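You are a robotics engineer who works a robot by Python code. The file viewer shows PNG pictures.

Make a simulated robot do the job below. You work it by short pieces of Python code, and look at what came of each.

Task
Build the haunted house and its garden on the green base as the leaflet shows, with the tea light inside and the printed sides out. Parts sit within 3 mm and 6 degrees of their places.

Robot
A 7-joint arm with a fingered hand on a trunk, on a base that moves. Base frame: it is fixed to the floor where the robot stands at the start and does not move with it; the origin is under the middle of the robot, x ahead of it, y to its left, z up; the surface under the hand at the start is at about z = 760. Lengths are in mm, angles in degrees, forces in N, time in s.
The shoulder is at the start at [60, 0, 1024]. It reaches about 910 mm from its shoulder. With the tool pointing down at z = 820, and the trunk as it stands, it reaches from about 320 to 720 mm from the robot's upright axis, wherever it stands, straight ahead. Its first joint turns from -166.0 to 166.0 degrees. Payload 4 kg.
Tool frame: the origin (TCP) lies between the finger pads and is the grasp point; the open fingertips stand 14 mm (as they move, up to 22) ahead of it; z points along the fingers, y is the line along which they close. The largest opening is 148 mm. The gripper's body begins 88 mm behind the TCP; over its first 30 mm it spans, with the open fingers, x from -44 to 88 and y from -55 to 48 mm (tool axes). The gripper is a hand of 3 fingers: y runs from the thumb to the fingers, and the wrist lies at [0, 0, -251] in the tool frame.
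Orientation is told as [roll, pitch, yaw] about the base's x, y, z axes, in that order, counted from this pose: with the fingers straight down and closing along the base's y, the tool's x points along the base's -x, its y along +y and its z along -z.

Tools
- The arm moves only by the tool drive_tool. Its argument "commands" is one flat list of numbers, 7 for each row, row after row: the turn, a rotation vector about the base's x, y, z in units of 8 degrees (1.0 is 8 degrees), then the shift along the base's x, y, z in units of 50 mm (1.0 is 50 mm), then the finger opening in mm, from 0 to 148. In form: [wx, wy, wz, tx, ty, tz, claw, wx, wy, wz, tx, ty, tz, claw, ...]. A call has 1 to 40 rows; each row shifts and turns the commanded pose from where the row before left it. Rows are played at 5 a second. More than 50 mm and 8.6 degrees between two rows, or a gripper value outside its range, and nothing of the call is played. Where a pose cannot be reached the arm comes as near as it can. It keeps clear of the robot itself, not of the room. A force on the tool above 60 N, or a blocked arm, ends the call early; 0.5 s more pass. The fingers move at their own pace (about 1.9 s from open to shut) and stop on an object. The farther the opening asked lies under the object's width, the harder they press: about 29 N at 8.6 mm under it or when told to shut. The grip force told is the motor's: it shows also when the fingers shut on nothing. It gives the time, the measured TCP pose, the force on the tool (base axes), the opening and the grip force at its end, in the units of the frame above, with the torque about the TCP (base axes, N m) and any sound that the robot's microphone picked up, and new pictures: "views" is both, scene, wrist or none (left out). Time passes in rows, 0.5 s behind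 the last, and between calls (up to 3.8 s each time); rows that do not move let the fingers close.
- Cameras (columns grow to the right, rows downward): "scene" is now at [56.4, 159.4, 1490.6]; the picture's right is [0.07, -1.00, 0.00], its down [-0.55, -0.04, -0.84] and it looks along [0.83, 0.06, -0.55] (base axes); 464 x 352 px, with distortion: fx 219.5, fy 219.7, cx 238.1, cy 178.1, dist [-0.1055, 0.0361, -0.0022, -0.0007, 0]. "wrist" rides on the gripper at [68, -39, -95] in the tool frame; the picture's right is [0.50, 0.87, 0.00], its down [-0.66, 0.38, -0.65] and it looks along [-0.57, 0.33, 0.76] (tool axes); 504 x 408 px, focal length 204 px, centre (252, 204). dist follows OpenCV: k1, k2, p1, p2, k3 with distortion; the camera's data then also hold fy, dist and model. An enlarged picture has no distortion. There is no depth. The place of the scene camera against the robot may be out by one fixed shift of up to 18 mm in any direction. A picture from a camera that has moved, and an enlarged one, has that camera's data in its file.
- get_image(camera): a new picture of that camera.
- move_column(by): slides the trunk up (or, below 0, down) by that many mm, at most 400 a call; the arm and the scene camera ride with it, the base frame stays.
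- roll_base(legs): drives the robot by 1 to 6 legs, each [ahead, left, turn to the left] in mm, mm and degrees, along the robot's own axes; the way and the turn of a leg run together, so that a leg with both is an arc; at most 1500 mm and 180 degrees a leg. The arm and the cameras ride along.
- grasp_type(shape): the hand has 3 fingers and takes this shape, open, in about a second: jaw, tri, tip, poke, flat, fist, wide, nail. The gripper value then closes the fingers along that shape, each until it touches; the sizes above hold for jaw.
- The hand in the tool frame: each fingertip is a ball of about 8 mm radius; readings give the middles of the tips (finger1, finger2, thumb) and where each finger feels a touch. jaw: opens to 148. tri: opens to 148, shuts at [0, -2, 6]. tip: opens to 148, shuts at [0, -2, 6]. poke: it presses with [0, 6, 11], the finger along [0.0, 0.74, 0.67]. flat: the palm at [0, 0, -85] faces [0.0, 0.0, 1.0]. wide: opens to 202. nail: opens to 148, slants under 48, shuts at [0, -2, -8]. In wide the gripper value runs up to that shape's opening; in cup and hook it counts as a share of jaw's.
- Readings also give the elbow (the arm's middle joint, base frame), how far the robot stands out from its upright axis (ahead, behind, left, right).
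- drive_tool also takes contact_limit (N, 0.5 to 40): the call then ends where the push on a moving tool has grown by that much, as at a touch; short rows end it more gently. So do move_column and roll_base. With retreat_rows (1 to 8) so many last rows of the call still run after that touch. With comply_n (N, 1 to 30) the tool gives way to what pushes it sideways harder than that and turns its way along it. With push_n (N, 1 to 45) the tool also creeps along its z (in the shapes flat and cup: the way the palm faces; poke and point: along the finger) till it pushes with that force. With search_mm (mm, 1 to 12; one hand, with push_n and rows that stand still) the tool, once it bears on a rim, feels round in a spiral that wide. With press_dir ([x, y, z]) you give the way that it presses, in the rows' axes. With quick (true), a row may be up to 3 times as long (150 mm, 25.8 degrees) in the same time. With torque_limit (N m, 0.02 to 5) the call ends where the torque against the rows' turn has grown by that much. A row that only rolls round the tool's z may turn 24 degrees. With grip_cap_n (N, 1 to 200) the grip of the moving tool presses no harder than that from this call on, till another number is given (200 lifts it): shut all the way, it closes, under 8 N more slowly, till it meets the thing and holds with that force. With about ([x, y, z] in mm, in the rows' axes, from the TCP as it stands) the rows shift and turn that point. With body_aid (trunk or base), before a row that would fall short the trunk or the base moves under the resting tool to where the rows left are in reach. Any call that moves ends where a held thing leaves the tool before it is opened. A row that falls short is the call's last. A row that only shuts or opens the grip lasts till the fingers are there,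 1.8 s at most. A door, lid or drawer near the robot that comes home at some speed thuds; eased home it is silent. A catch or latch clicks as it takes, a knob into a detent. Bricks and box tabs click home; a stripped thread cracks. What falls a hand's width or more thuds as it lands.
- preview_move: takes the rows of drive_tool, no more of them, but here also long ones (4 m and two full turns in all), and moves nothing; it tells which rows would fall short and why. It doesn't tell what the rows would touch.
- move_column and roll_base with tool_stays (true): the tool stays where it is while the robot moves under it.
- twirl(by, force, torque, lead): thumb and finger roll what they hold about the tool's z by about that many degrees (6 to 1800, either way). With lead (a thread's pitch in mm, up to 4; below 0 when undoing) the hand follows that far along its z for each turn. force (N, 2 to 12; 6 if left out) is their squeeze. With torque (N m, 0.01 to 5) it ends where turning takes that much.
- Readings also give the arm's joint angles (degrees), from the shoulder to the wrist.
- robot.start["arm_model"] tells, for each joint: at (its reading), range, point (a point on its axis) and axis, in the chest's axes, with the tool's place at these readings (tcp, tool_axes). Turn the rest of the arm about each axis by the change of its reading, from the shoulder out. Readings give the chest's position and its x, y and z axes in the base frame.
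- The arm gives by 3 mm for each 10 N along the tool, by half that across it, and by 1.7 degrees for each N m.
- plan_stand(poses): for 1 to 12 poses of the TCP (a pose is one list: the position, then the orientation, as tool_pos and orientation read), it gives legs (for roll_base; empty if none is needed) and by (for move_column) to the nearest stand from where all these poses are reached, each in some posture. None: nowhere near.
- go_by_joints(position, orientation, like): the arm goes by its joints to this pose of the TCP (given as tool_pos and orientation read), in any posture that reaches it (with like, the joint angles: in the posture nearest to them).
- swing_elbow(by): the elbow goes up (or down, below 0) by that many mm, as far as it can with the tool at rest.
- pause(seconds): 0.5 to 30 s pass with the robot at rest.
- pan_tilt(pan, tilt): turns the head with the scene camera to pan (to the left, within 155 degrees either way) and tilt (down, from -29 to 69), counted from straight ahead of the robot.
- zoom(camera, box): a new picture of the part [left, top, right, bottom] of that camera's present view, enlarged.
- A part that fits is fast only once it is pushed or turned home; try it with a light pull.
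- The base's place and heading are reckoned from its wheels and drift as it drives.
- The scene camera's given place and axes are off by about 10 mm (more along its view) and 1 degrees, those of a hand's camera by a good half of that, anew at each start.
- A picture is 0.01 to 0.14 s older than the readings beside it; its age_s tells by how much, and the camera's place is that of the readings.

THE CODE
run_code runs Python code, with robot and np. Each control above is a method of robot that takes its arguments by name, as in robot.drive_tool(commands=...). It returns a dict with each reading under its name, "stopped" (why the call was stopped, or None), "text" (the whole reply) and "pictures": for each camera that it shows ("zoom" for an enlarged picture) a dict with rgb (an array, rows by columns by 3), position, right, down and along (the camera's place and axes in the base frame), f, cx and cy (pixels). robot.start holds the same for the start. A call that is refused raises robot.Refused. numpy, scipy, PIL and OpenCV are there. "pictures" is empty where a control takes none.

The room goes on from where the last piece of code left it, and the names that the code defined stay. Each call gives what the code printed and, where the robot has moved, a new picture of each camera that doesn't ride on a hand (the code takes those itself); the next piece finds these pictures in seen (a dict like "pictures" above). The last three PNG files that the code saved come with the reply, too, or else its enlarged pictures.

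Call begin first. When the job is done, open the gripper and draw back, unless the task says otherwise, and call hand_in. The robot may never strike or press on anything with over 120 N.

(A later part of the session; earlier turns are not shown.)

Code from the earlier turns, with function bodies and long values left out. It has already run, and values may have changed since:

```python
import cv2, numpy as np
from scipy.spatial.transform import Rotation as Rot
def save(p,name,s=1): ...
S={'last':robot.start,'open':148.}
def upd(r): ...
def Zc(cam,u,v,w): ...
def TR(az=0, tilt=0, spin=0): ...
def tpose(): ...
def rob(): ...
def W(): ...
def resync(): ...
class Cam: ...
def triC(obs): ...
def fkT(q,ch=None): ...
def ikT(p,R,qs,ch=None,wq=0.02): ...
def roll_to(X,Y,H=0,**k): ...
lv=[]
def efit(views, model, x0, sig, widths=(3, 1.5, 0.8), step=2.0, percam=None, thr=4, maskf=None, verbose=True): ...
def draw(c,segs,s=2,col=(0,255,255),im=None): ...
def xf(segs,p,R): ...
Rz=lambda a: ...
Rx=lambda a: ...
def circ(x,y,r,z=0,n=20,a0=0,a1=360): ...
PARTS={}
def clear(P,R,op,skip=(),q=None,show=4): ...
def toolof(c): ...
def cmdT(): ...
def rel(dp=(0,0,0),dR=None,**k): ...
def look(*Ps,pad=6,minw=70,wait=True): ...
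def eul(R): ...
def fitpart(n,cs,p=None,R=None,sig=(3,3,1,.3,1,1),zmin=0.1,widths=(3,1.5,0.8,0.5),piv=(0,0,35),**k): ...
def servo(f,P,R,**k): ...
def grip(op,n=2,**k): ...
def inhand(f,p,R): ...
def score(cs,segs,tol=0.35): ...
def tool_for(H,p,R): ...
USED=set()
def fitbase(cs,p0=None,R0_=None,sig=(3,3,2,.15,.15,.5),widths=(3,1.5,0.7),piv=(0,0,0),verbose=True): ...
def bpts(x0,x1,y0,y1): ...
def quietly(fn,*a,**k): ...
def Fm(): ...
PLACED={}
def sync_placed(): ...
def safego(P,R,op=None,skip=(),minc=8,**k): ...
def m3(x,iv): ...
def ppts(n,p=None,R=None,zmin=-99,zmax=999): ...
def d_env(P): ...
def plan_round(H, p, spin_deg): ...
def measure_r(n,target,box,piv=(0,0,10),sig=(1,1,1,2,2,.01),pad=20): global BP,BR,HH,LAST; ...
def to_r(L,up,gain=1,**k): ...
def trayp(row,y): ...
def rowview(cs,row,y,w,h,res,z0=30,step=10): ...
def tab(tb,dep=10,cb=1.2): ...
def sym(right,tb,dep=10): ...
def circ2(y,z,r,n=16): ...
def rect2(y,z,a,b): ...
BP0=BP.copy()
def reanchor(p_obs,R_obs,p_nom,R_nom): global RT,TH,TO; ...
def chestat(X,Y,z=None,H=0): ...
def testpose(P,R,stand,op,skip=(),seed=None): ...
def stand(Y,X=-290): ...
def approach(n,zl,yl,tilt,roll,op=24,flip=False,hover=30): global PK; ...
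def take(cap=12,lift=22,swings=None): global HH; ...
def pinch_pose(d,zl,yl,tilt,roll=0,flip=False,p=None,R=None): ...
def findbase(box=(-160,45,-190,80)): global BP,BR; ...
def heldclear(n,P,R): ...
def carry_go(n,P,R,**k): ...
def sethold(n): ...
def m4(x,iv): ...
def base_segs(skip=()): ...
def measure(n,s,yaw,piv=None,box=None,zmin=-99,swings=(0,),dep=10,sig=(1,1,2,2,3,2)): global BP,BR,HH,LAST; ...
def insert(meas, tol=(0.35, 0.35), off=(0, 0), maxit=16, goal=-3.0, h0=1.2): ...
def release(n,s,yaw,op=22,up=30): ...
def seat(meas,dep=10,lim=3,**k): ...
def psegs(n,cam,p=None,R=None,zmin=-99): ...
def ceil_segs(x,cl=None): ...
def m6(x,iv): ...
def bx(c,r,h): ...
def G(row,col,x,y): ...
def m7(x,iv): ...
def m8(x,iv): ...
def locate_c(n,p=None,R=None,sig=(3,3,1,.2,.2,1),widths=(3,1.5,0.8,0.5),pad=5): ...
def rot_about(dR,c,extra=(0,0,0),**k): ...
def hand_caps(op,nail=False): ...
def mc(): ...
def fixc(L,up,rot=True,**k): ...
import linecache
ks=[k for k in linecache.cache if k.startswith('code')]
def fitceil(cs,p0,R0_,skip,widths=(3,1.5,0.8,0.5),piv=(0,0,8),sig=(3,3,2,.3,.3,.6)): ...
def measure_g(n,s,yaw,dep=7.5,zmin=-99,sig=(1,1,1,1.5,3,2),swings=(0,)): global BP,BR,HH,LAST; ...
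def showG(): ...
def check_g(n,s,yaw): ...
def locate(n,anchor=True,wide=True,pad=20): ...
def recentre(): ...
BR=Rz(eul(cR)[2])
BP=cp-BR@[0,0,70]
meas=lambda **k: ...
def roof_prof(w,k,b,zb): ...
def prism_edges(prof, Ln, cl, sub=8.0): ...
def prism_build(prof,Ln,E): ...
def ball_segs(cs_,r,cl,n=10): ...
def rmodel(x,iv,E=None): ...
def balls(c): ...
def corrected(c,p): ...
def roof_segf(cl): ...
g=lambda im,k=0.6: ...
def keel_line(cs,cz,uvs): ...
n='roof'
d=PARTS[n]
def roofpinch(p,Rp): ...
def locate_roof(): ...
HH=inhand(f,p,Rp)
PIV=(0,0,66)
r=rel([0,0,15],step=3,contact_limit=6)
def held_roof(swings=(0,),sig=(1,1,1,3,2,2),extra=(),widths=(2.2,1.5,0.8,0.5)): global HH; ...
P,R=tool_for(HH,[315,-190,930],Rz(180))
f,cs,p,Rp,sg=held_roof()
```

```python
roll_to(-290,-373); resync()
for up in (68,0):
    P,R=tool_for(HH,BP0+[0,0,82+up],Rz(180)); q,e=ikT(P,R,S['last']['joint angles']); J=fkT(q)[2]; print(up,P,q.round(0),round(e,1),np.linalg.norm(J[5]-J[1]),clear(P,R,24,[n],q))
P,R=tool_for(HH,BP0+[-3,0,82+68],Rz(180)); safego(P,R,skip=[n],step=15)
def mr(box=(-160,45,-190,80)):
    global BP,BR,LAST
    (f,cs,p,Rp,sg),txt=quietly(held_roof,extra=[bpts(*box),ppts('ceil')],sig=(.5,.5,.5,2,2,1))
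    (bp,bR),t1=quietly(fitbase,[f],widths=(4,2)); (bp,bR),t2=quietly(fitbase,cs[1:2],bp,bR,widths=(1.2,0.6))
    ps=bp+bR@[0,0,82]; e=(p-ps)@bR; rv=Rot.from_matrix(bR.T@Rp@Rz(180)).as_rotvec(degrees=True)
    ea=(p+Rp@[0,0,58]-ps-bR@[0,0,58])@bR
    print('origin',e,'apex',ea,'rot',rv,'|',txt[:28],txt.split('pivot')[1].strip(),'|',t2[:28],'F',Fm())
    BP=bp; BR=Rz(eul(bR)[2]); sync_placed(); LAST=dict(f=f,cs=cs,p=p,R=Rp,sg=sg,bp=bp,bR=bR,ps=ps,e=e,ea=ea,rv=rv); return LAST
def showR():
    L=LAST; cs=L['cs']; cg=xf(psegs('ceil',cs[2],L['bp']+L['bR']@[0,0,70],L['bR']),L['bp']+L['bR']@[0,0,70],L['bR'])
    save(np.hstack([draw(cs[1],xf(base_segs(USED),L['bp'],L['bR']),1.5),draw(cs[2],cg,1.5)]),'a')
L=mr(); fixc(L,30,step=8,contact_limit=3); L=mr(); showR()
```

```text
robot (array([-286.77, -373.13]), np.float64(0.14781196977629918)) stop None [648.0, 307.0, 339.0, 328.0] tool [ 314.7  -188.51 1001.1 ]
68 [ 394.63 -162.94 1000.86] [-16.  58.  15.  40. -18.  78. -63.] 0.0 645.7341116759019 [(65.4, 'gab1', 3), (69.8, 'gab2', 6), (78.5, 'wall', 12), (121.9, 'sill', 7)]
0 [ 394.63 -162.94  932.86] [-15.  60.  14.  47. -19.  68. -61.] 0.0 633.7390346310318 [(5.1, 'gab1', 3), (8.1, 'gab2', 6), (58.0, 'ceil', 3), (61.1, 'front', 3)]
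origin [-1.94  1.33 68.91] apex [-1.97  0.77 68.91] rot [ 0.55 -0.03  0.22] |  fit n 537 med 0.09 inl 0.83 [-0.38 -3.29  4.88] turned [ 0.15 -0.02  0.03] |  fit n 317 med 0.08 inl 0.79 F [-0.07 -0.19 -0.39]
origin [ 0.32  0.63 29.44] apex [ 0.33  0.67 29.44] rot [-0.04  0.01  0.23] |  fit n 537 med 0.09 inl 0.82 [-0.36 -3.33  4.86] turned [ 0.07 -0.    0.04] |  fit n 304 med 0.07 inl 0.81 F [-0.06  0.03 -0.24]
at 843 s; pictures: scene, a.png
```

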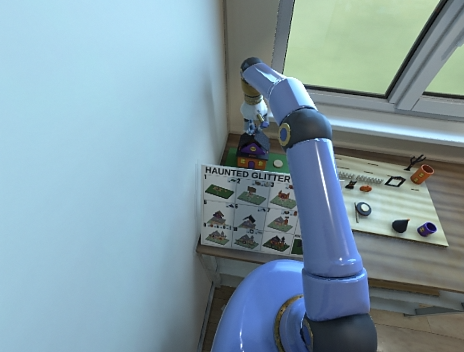

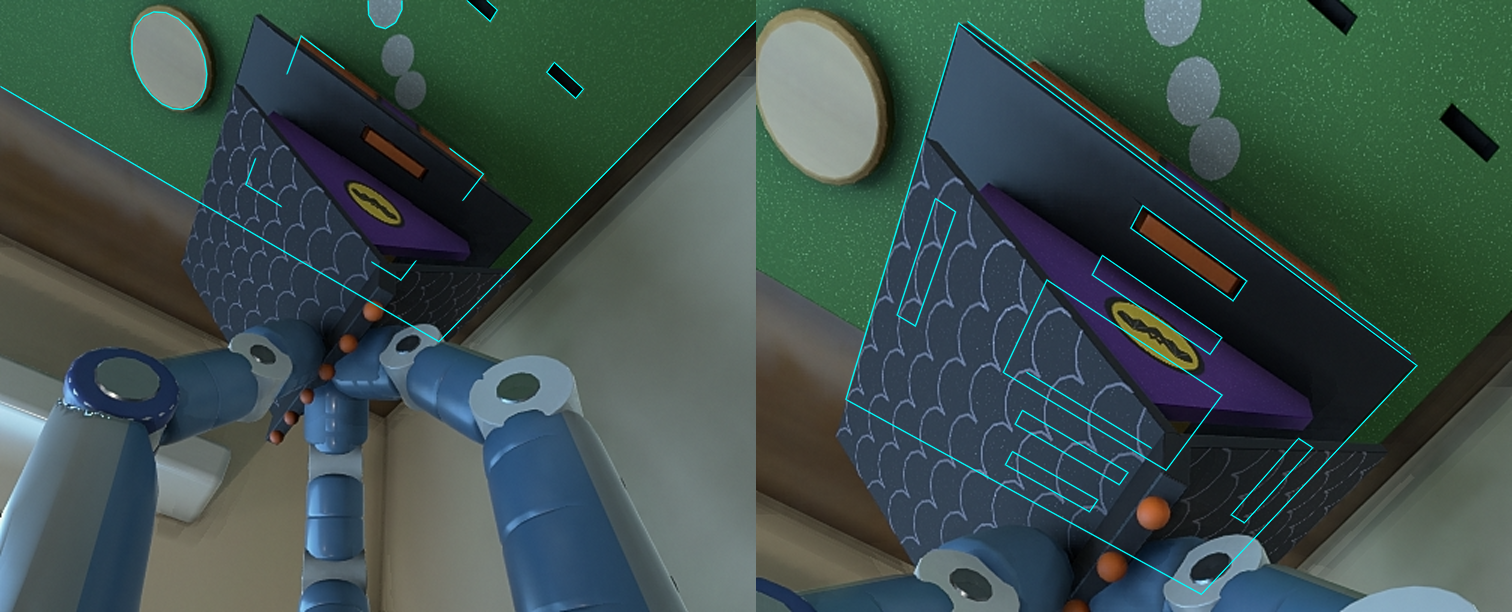

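```python
def downR(up):
    e=LAST['ea']-[-0.3,0.4,0]; r=rel([-e[0]*0.8,-e[1]*0.8,up-e[2]],step=2.5,contact_limit=2.5,quiet=True); print(r['stopped']); return mr(),r
for up in (14,12.5,7,3):
    L,r=downR(up)
    if r['stopped'] or Fm()[2]>1: break
showR()
```

```text
None
origin [ 0.18  0.89 13.93] apex [ 0.11  0.95 13.93] rot [-0.07 -0.07  0.14] |  fit n 542 med 0.10 inl 0.81 [-0.5  -3.24  5.09] turned [ 0.04 -0.05 -0.07] |  fit n 330 med 0.09 inl 0.81 F [-0.07 -0.19  0.12]
None
origin [-0.4  -0.35 13.29] apex [-0.44 -0.22 13.29] rot [-0.13 -0.04  0.1 ] |  fit n 543 med 0.10 inl 0.83 [-0.49 -3.28  5.08] turned [-0.13  0.07 -0.04] |  fit n 380 med 0.11 inl 0.75 F [-0.19 -0.11 -0.64]
None
origin [-0.31  0.22  6.9 ] apex [-0.47  0.18  6.9 ] rot [ 0.04 -0.16  0.19] |  fit n 536 med 0.11 inl 0.79 [-0.5  -3.25  5.06] turned [ 0.18 -0.06  0.08] |  fit n 361 med 0.10 inl 0.75 F [-0.09 -0.41 -0.15]
None
origin [-1.05  0.39  2.77] apex [-1.3   0.29  2.77] rot [ 0.1  -0.24  0.23] |  fit n 542 med 0.11 inl 0.81 [-0.43 -3.26  4.92] turned [ 0.03 -0.03  0.05] |  fit n 360 med 0.11 inl 0.75 F [ 0.11 -0.04  0.21]
at 850 s; pictures: scene, a.png
```

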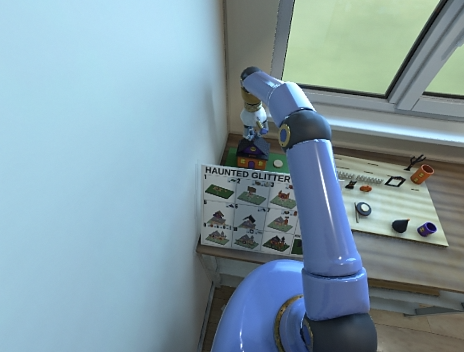

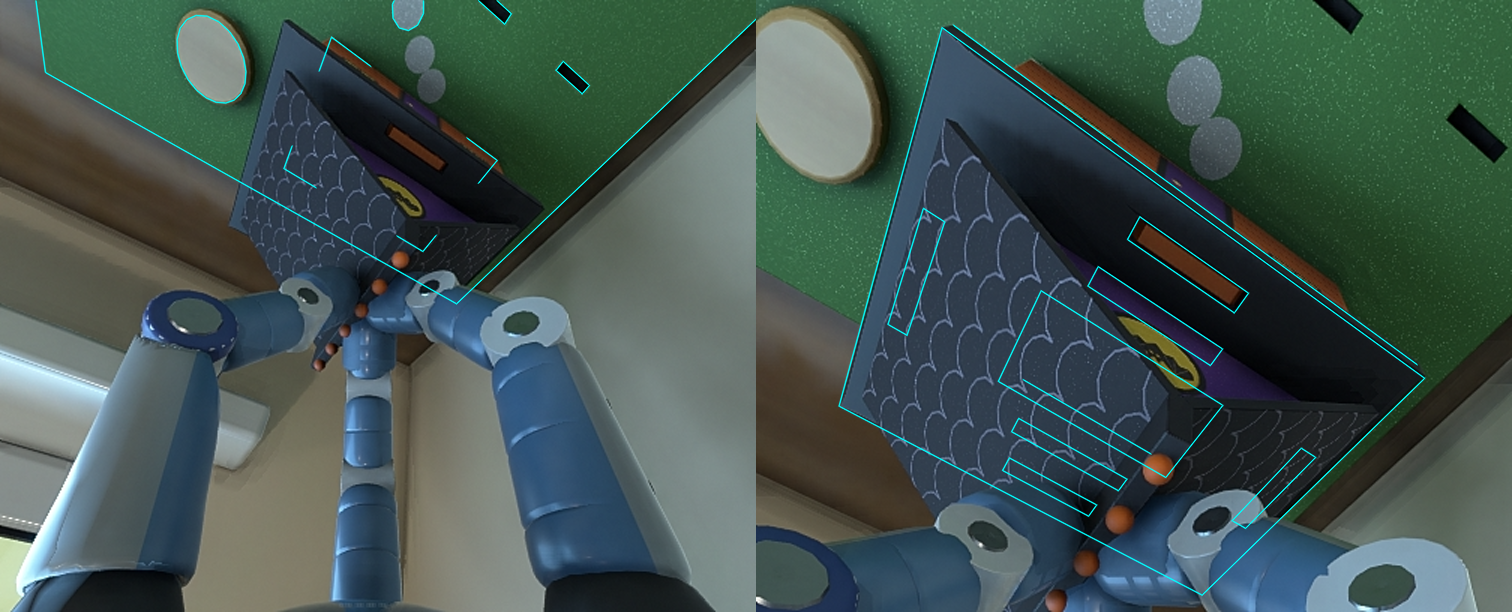

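```python
r=rel([0.8,0,-1.5],step=1,contact_limit=2); L=mr()
r=rel([-(L['ea'][0]+0.2)*0.6,0,-(L['e'][2]+1.0)],step=0.6,contact_limit=2); L=mr()
```

```text
t 850.3 T-pos [ 395.25 -162.54  933.8 ] F [-0.13 -0.06 -0.6 ] Tq [0.04, 0.06, 0.0] open 12.4 grip 11.9 stop None {'touch': [None, None, [-0.3, -5.8, 4.3]]}
origin [-0.01  0.45  1.29] apex [-0.03  0.52  1.29] rot [-0.07 -0.02  0.32] |  fit n 538 med 0.11 inl 0.83 [-0.41 -3.34  4.89] turned [-0.15  0.19  0.08] |  fit n 384 med 0.10 inl 0.70 F [-0.06 -0.31  0.23]
t 852.3 T-pos [ 394.82 -163.76  932.2 ] F [-0.32  0.01  1.8 ] Tq [0.02, 0.03, 0.02] open 12.4 grip 12.2 stop stopped in row 4: the force on the tool changed by as much as was asked; the commanded pose now lies on the row's line, as far along as the tool got {'touch': [None, None, [0.3, -6.6, 4.0]]}
origin [0.36 0.71 0.14] apex [0.28 0.48 0.14] rot [ 0.23 -0.08  0.27] |  fit n 547 med 0.11 inl 0.80 [-0.51 -3.36  4.94] turned [ 0.26 -0.04 -0.04] |  fit n 385 med 0.11 inl 0.77 F [-0.46 -0.58  1.55]
at 853 s; pictures: scene, 1693_zoom.png, 1694_zoom.png, 1695_zoom.png
```

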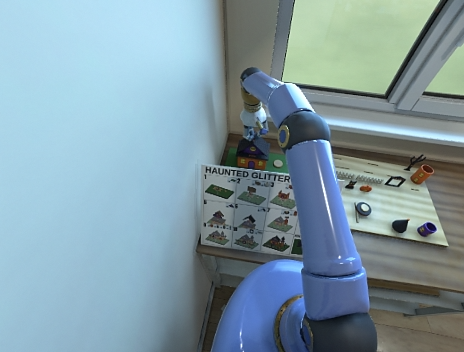

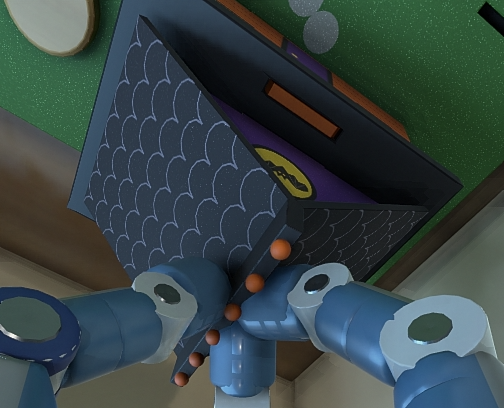

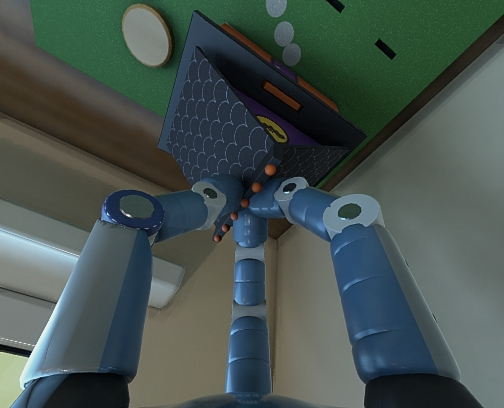

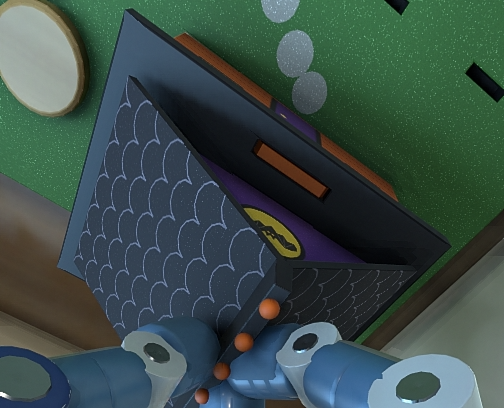

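```python
rel([0,0,0.5],quiet=True); grip(24,3)
rel([-5,0,28],step=6,contact_limit=4)
PLACED['roof']=(np.array([0,0,82.]),Rz(180)); sync_placed()
f,cs=look(ppts('roof'),bpts(-160,45,-190,80),pad=6)
bp,bR=fitbase([f],widths=(4,2),verbose=False); bp,bR=fitbase(cs[1:],bp,bR,widths=(1.2,0.6))
p,Rp,sg=fitpart('roof',cs[:1],bp+bR@[0,0,82],bR@Rz(180),sig=(1,1,1,1,1,1),widths=(2,1.5,0.8,0.5)); print((p-bp)@bR,eul(bR.T@Rp))
save(draw(cs[0],sg,1.5),'a')
print(PARTS['light'] if 'light' in PARTS else PARTS.keys())
```

```text
t 854.9 T-pos [ 394.93 -162.85  933.6 ] F [ 0.28 -0.1  -0.3 ] Tq [0.02, -0.02, 0.02] open 23.0 grip 0.2 stop None {}
t 856.5 T-pos [ 388.17 -162.49  961.2 ] F [-0.5   0.07 -0.7 ] Tq [0.0, 0.01, 0.04] open 24.0 grip 0.2 stop None {}
 fit n 341 med 0.09 inl 0.79 d [0.0, 0.08, 0.14, -0.12, -0.09, -0.04] sd [0.03, 0.06, 0.09, 0.06, 0.07, 0.03]
 fit n 581 med 0.10 inl 0.84 d [-0.07, -0.08, 0.14, -0.07, 0.04, -0.03] sd [0.07, 0.04, 0.11, 0.05, 0.06, 0.04]
[ 0.59  0.36 81.86] [-0.2, -0.14, -179.87]
{'rev': [(-1, 0), (19, 0), (19, 18), (4, 18), (4, 37), (-1, 37)], 'circles': [(19, 17, 'far'), (18.8, 0.6, 'near')], 'p': array([ 395.36, -166.56,  778.95]), 'R': array([[ 1.,  0.,  0.],
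       [-0.,  1.,  0.],
       [ 0.,  0.,  1.]])}
at 857 s; pictures: scene, a.png
```

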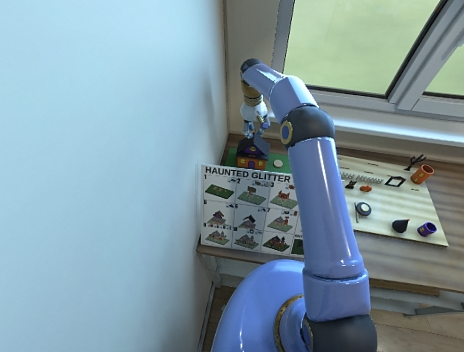

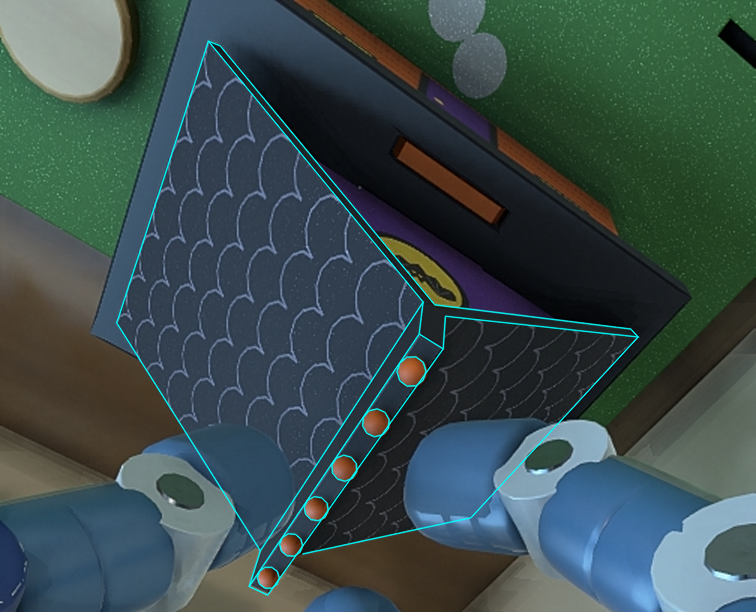

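```python
safego([340,-230,990],TR(0,5,-30),step=20); safego([330,-400,975],TR(0,5,-90),step=25)
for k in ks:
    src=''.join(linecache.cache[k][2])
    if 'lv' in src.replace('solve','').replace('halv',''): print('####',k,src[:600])
for v in lv: print(v.keys())
```

```text
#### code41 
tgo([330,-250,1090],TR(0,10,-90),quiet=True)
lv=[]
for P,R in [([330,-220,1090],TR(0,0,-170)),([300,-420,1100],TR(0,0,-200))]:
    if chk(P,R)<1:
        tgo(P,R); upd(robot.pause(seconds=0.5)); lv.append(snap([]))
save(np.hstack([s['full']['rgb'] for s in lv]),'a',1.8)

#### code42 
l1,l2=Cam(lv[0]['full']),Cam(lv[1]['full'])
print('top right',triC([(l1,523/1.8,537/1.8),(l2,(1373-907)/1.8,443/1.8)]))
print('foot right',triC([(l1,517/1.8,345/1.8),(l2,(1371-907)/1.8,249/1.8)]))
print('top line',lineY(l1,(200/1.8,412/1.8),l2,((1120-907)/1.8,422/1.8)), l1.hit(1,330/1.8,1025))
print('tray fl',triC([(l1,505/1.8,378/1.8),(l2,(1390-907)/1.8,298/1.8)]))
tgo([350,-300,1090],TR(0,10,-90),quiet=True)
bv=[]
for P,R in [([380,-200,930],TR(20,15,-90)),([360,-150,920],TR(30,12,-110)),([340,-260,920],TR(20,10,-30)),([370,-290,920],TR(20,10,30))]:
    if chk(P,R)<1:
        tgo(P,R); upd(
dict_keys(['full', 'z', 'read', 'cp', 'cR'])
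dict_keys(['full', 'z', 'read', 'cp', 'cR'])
at 861 s; pictures: scene
```

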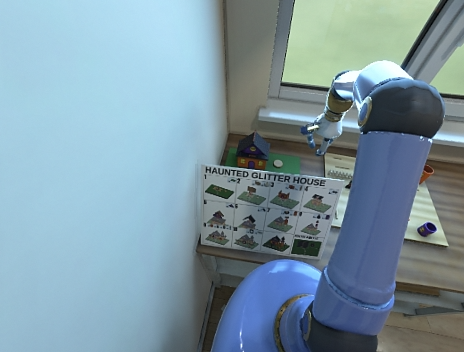

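```python
print(S['last']['head pan, tilt'])
r=upd(robot.pan_tilt(pan=-150,tilt=55)); a=r['pictures']['scene']['rgb']
r=upd(robot.pan_tilt(pan=150,tilt=55)); b=r['pictures']['scene']['rgb']
save(np.hstack([a,b]),'a',1.6)
r=upd(robot.pan_tilt(pan=-5,tilt=52))
```

```text
[10.0, 52.1]
at 871 s; pictures: scene, a.png
```

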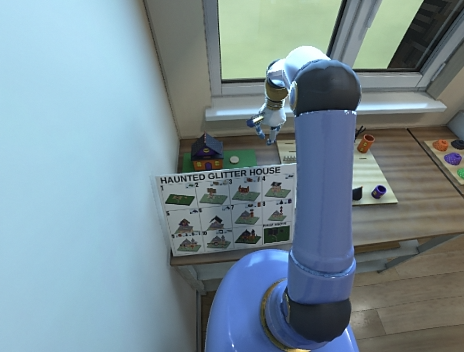

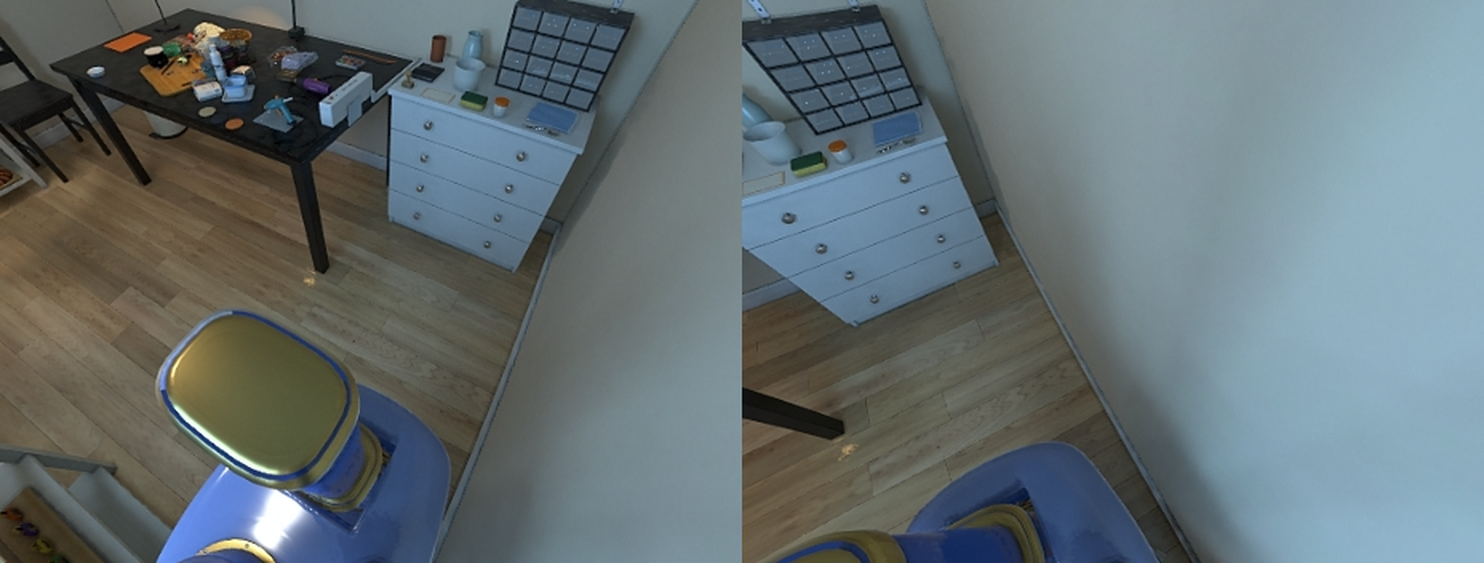

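```python
safego([300,-420,1120],TR(0,5,-90),step=30)
roll_to(-490,-400); resync()
safego([-10,-380,1110],TR(0,0,-30),step=30,op=100)
safego([-10,-380,905],TR(0,5,-30),step=30)
upd(robot.pause(seconds=0.5)); f=Cam(W()); save(f.im,'a',2); print(S['last']['joint angles'])
```

```text
robot (array([-497.37, -402.72]), np.float64(-0.652188030223698)) stop None [628.0, 349.0, 328.0, 323.0] tool [  90.79 -448.5  1119.8 ]
[2.8, 25.9, 7.2, 116.8, -6.3, 32.7, -51.7]
at 879 s; pictures: scene, a.png
```

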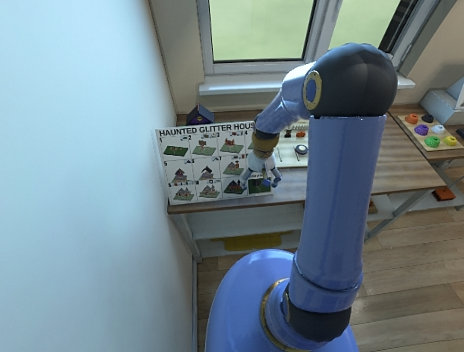

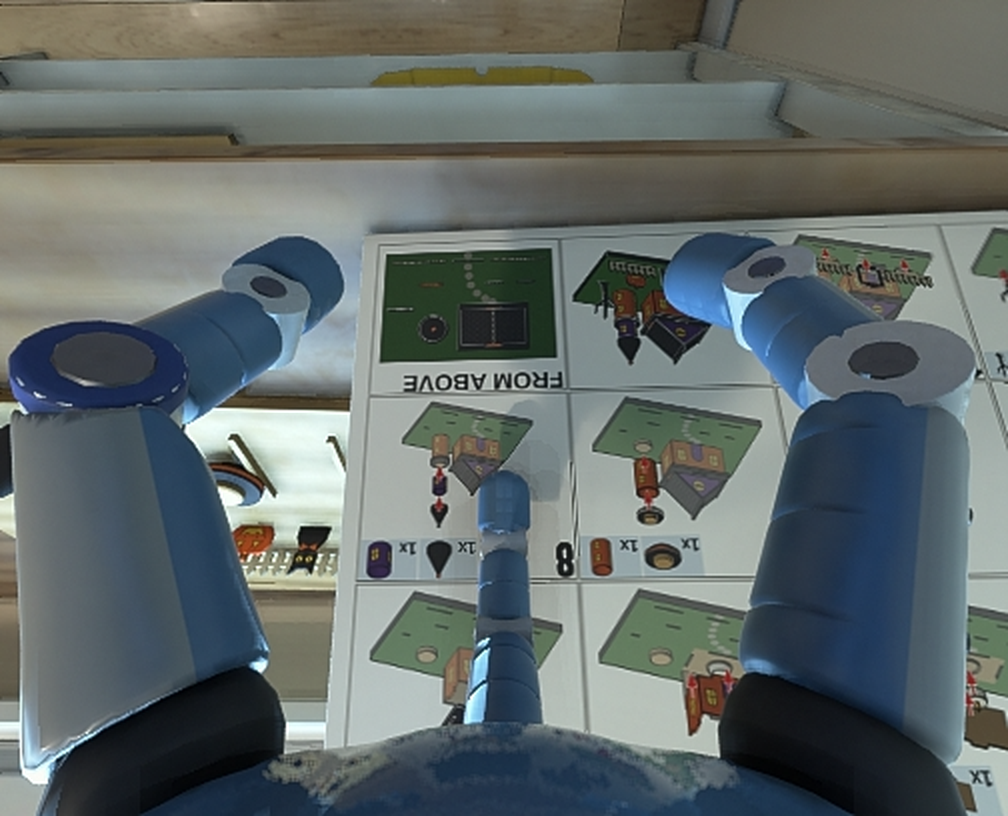

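```python
LZ={}
LZ['p7']=Cam(Zc('wrist',338,235,112)); LZ['p8']=Cam(Zc('wrist',232,240,112)); LZ['top']=Cam(Zc('wrist',235,150,104))
safego([-25,-285,880],TR(0,5,-30),step=30); upd(robot.pause(seconds=0.5)); f=Cam(W())
Pl=LZ['p7'].o
def leafpt(c,u,v):
    a=np.array([5,0,760.]); nrm=np.array([-268,0,153.]); r=c.ray(u,v); return c.o+r*((a-c.o)@nrm)/(r@nrm)
Xf=leafpt(LZ['top'],252,204)+[0,98,0]; u,v=f.proj(Xf[None])[0]; print(Xf,u,v)
LZ['fin']=Cam(Zc('wrist',u,v,112))
safego([-25,-190,880],TR(0,5,-30),step=30); upd(robot.pause(seconds=0.5)); f=Cam(W()); u,v=f.proj((Xf+[0,100,0])[None])[0]; LZ['p10']=Cam(Zc('wrist',u,v,112))
rot=lambda im:cv2.resize(np.ascontiguousarray(im[::-1,::-1]),None,fx=1.9,fy=1.9,interpolation=cv2.INTER_CUBIC)
save(np.hstack([rot(LZ['fin'].im),rot(LZ['p10'].im)]),'a'); save(np.hstack([rot(LZ['p7'].im),rot(LZ['p8'].im)]),'b')
```

```text
[  26.53 -300.14  797.72] 236.4588992264033 175.4614830595125
at 882 s; pictures: scene, a.png, b.png
```

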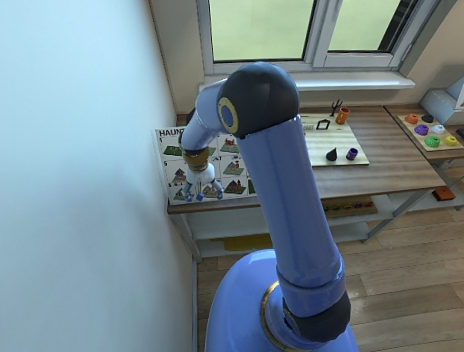

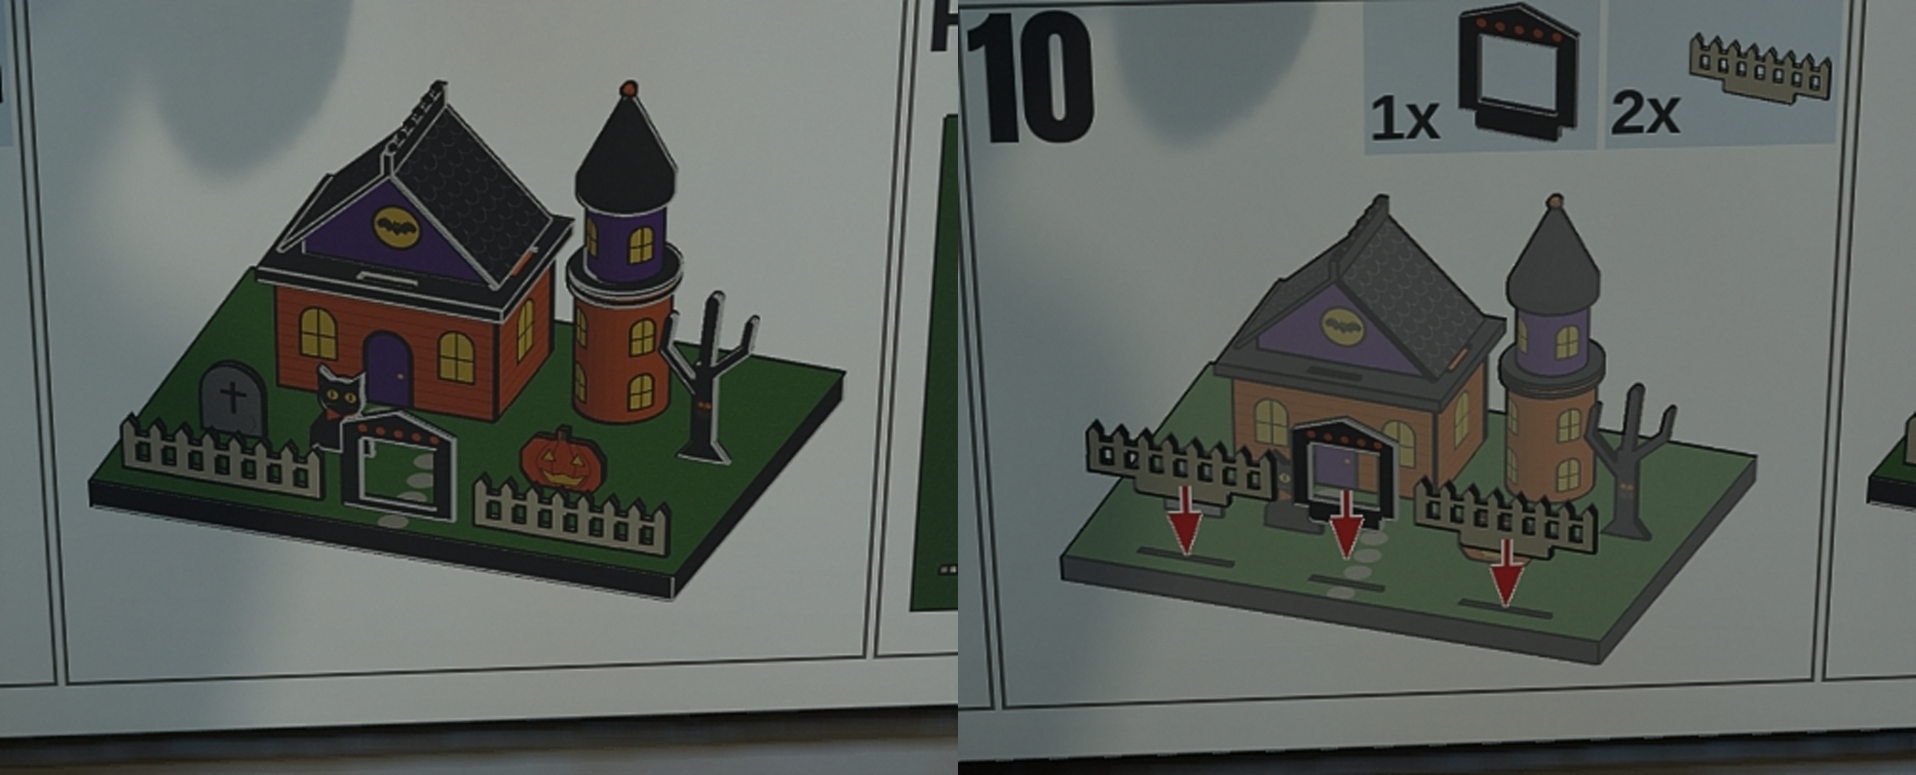

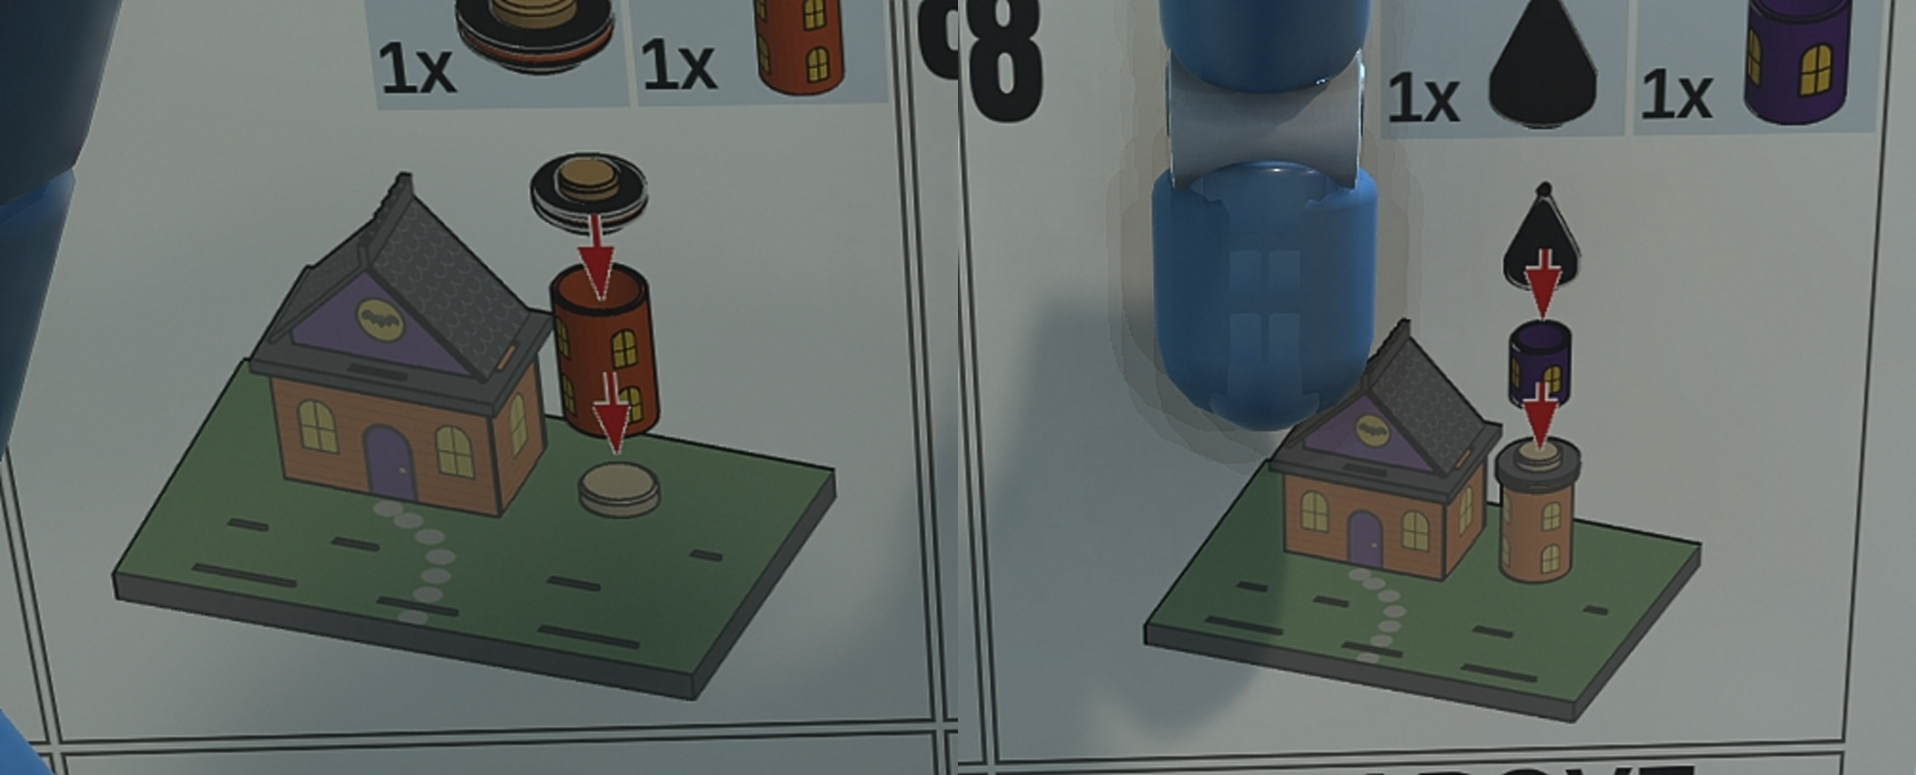

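```python
safego([-25,-380,1000],TR(0,5,-60),step=30)
safego([40,-430,1130],TR(0,5,-90),step=30,op=90)
roll_to(-480,-900); resync(); print(rob())
roll_to(-310,-900); stand(-900,-294); resync()
safego([330,-880,1000],TR(0,5,-90),step=30)
safego([385,-810,915],TR(0,5,-90),step=25)
f,cs,p,Rp,sg=locate('gate'); d=PARTS['gate']; reanchor(p,d['R'],d['p'],d['R'])
save(np.hstack([draw(f,[],1.4),draw(cs[0],sg,1.4)]),'a')
```

```text
robot (array([-473.31, -895.21]), np.float64(0.6478119697762992)) stop None [582.0, 348.0, 328.0, 306.0] tool [  64.81 -919.61 1129.4 ]
(array([-473.31, -895.21]), np.float64(0.6478119697762992))
robot (array([-312.15, -901.69]), np.float64(0.14781196977629918)) stop None [582.0, 343.0, 328.0, 300.0] tool [ 227.38 -931.13 1130.1 ]
robot (array([-295.01, -899.65]), np.float64(-0.652188030223698)) stop None [582.0, 347.0, 328.0, 301.0] tool [ 245.61 -932.03 1129.3 ]
robot (array([-294.13, -900.49]), np.float64(0.347811969776302)) stop None [582.0, 347.0, 328.0, 301.0] tool [ 246.42 -925.21 1130.7 ]
gate seen at [ 375.82 -793.18  775.  ] [0.09, 0.08, -2.17] off [ 0.38 -6.59 -0.1 ]  fit n 316 med 0.06 inl 0.97 d score 306
reanchor [ 0.38 -6.59] -0.0 robot (array([-294.55, -893.99]), np.float64(0.347811969776302))
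at 897 s; pictures: scene, a.png
```

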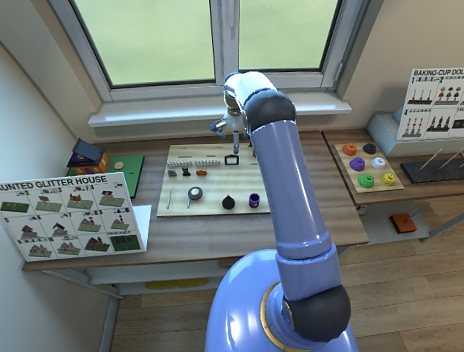

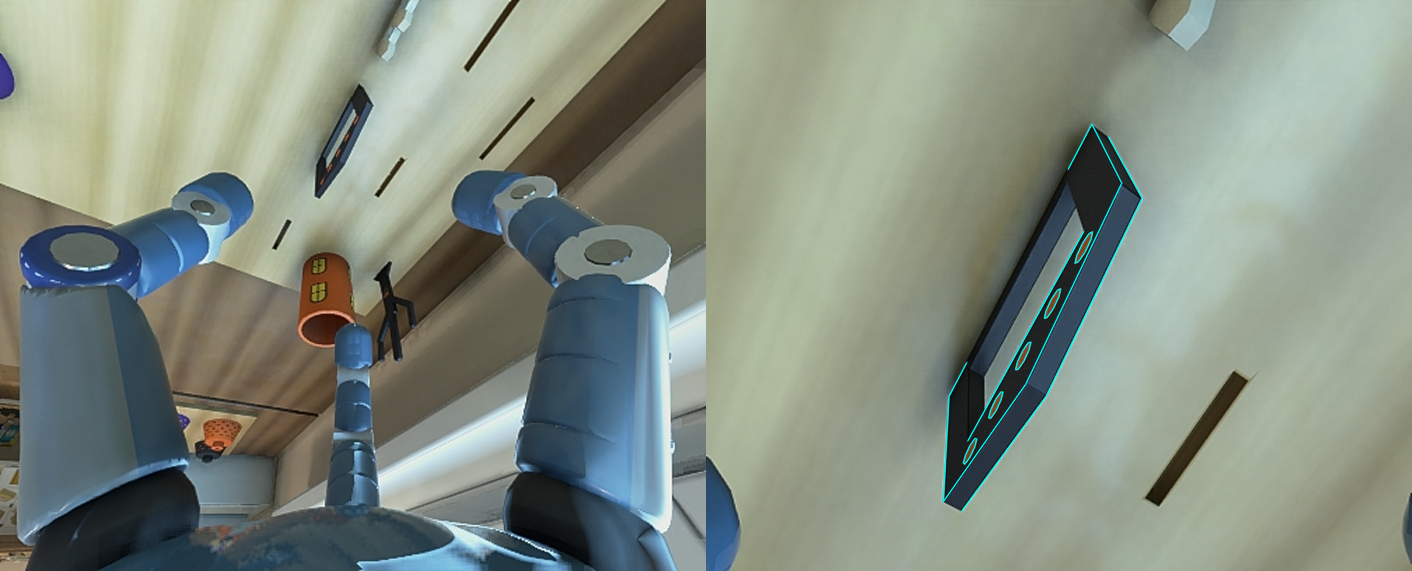

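```python
TW=[]
for P_,R_ in (([410,-860,915],TR(0,8,-100)),([380,-900,900],TR(0,8,-60)),([370,-940,900],TR(0,10,-10)),([425,-918,915],TR(0,8,-90))):
    try: safego(P_,R_,step=20)
    except RuntimeError: continue
    f,cs=look(ppts('tower'),ppts('tree',zmin=0),pad=8); TW.append((f,cs[0],cs[1]))
save(np.hstack([t[1].im for t in TW]),'a',1.0)
```

```text
at 907 s; pictures: scene
```

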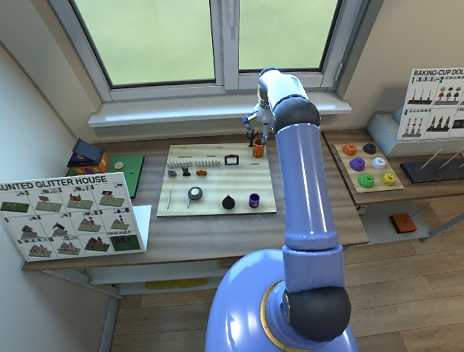

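```python
def grid(ims,cols=2): 
    ims=list(ims)+[np.zeros_like(ims[0])]*((-len(ims))%cols); return np.vstack([np.hstack(ims[i:i+cols]) for i in range(0,len(ims),cols)])
save(grid([t[1].im for t in TW]),'a',1.3)
```

```text
at 907 s; pictures: a.png
```

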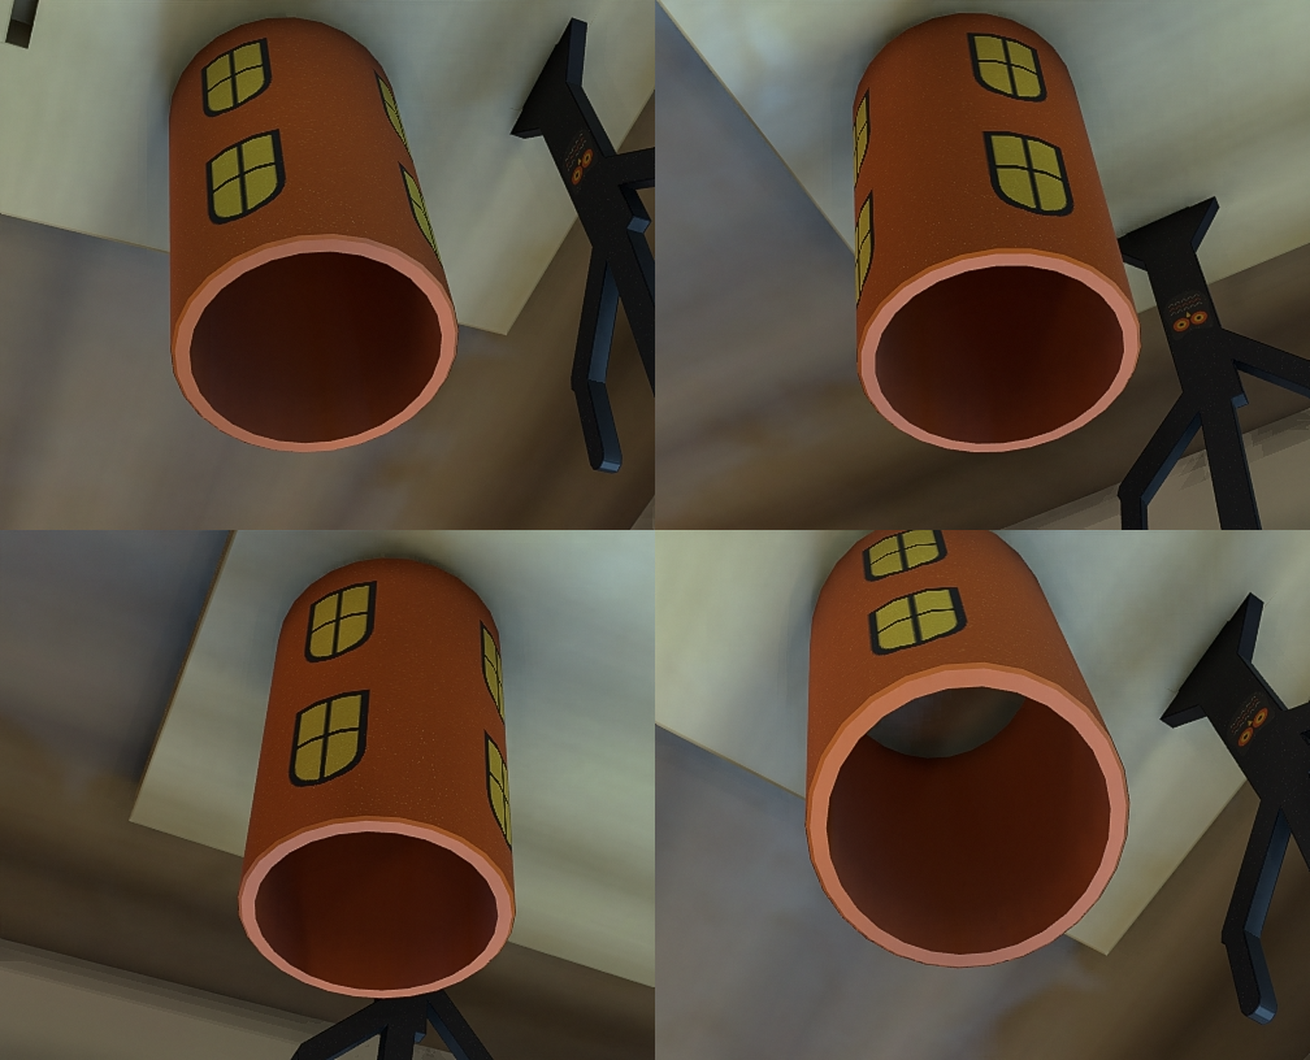

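```python
def tube_segs(cl,ro,ri,h,ch=0.7,top=True,bot=True):
    a=np.degrees(np.arctan2(cl[1],cl[0])); D=np.hypot(cl[0],cl[1]); b=np.degrees(np.arccos(min(1,ro/D))); s=[]
    if top: s+=circ(0,0,ri,h,24)+circ(0,0,ro-ch,h,24)
    if bot and b>20: s+=circ(0,0,ro,0.3,10,a-b+8,a+b-8)
    if b>20:
        for sg_ in (-1,1):
            t=np.radians(a+sg_*b); u=np.array([np.cos(t),np.sin(t),0])*ro; s+=[(u+[0,0,z],u+[0,0,z+(h-4)/6]) for z in 2+np.arange(6)*(h-4)/6]
    return np.array(s)
def tmodel(x,iv): return xf(tube_segs(TW[iv][1].o-x[:3],*x[3:7]),x[:3],np.eye(3))
print(triC([(TW[0][1],315/1.3,345/1.3),(TW[1][1],(1000-655)/1.3,355/1.3),(TW[2][1],377/1.3,(908-530)/1.3),(TW[3][1],(968-655)/1.3,(820-530)/1.3)]))
x0=np.array([431.8,-918,775.4,25,22,80,0.7])
x0,sd,pc=efit([[t[1]] for t in TW],tmodel,x0,[3,3,.3,.3,.3,3,.1],widths=(3,2,1.2),percam=[.8,.8,.8,.1,.1,.2],step=2,thr=3)
x0,sd,pc=efit([[t[1]] for t in TW],tmodel,x0,[3,3,.3,1,1,3,.3],widths=(1.5,0.8,0.5),percam=[.8,.8,.8,.1,.1,.2],step=2,thr=3); print(x0,sd); print(pc)
TC=[corrected(TW[i][1],pc[i]) for i in range(len(TW))]
save(grid([draw(TC[i],tmodel(x0,i),1.2) for i in range(4)]),'a')
def unwrap(c,p,R,r,h,s=5):
    A,Zz=np.meshgrid(np.radians(np.arange(0,360,0.25)),np.arange(h,0,-1/s)); N=np.stack([np.cos(A),np.sin(A),0*A],-1)
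    X=(N*r+np.stack([0*A,0*A,Zz],-1))@R.T+p; uv=(c.proj(X.reshape(-1,3))-0.5).astype(np.float32).reshape(*A.shape,2)
    im=cv2.remap(c.im,uv[...,0],uv[...,1],cv2.INTER_LINEAR); v=c.o-X; im[((N@R.T)*v).sum(-1)/np.linalg.norm(v[...,:2],axis=-1)<0.1]=0; return im
U=np.vstack([unwrap(c,x0[:3],np.eye(3),x0[3],80,4) for c in TC[:3]])
for a in range(0,360,15): cv2.line(U,(a*4,0),(a*4,12),(0,255,255),1); cv2.putText(U,str(a),(a*4+2,24),0,0.4,(0,255,255))
save(U,'b')
```

```text
(array([ 425.77, -911.33,  852.96]), [1.06, 1.11, 0.81, 1.76])
fit n 583 med 0.30 inl 0.50
fit n 386 med 0.17 inl 0.68
[ 429.77 -914.49  775.38   23.79   23.1    76.82    0.63] [0.52 0.48 0.29 0.09 0.09 0.27 0.08]
[[ 0.09 -0.   -0.43  0.04  0.    0.02]
 [ 0.17  0.13 -0.26  0.05  0.03  0.02]
 [ 0.27 -0.83 -0.48 -0.02 -0.02 -0.14]
 [-0.53  0.68  0.89  0.02  0.02  0.  ]]
at 907 s; pictures: a.png, b.png
```

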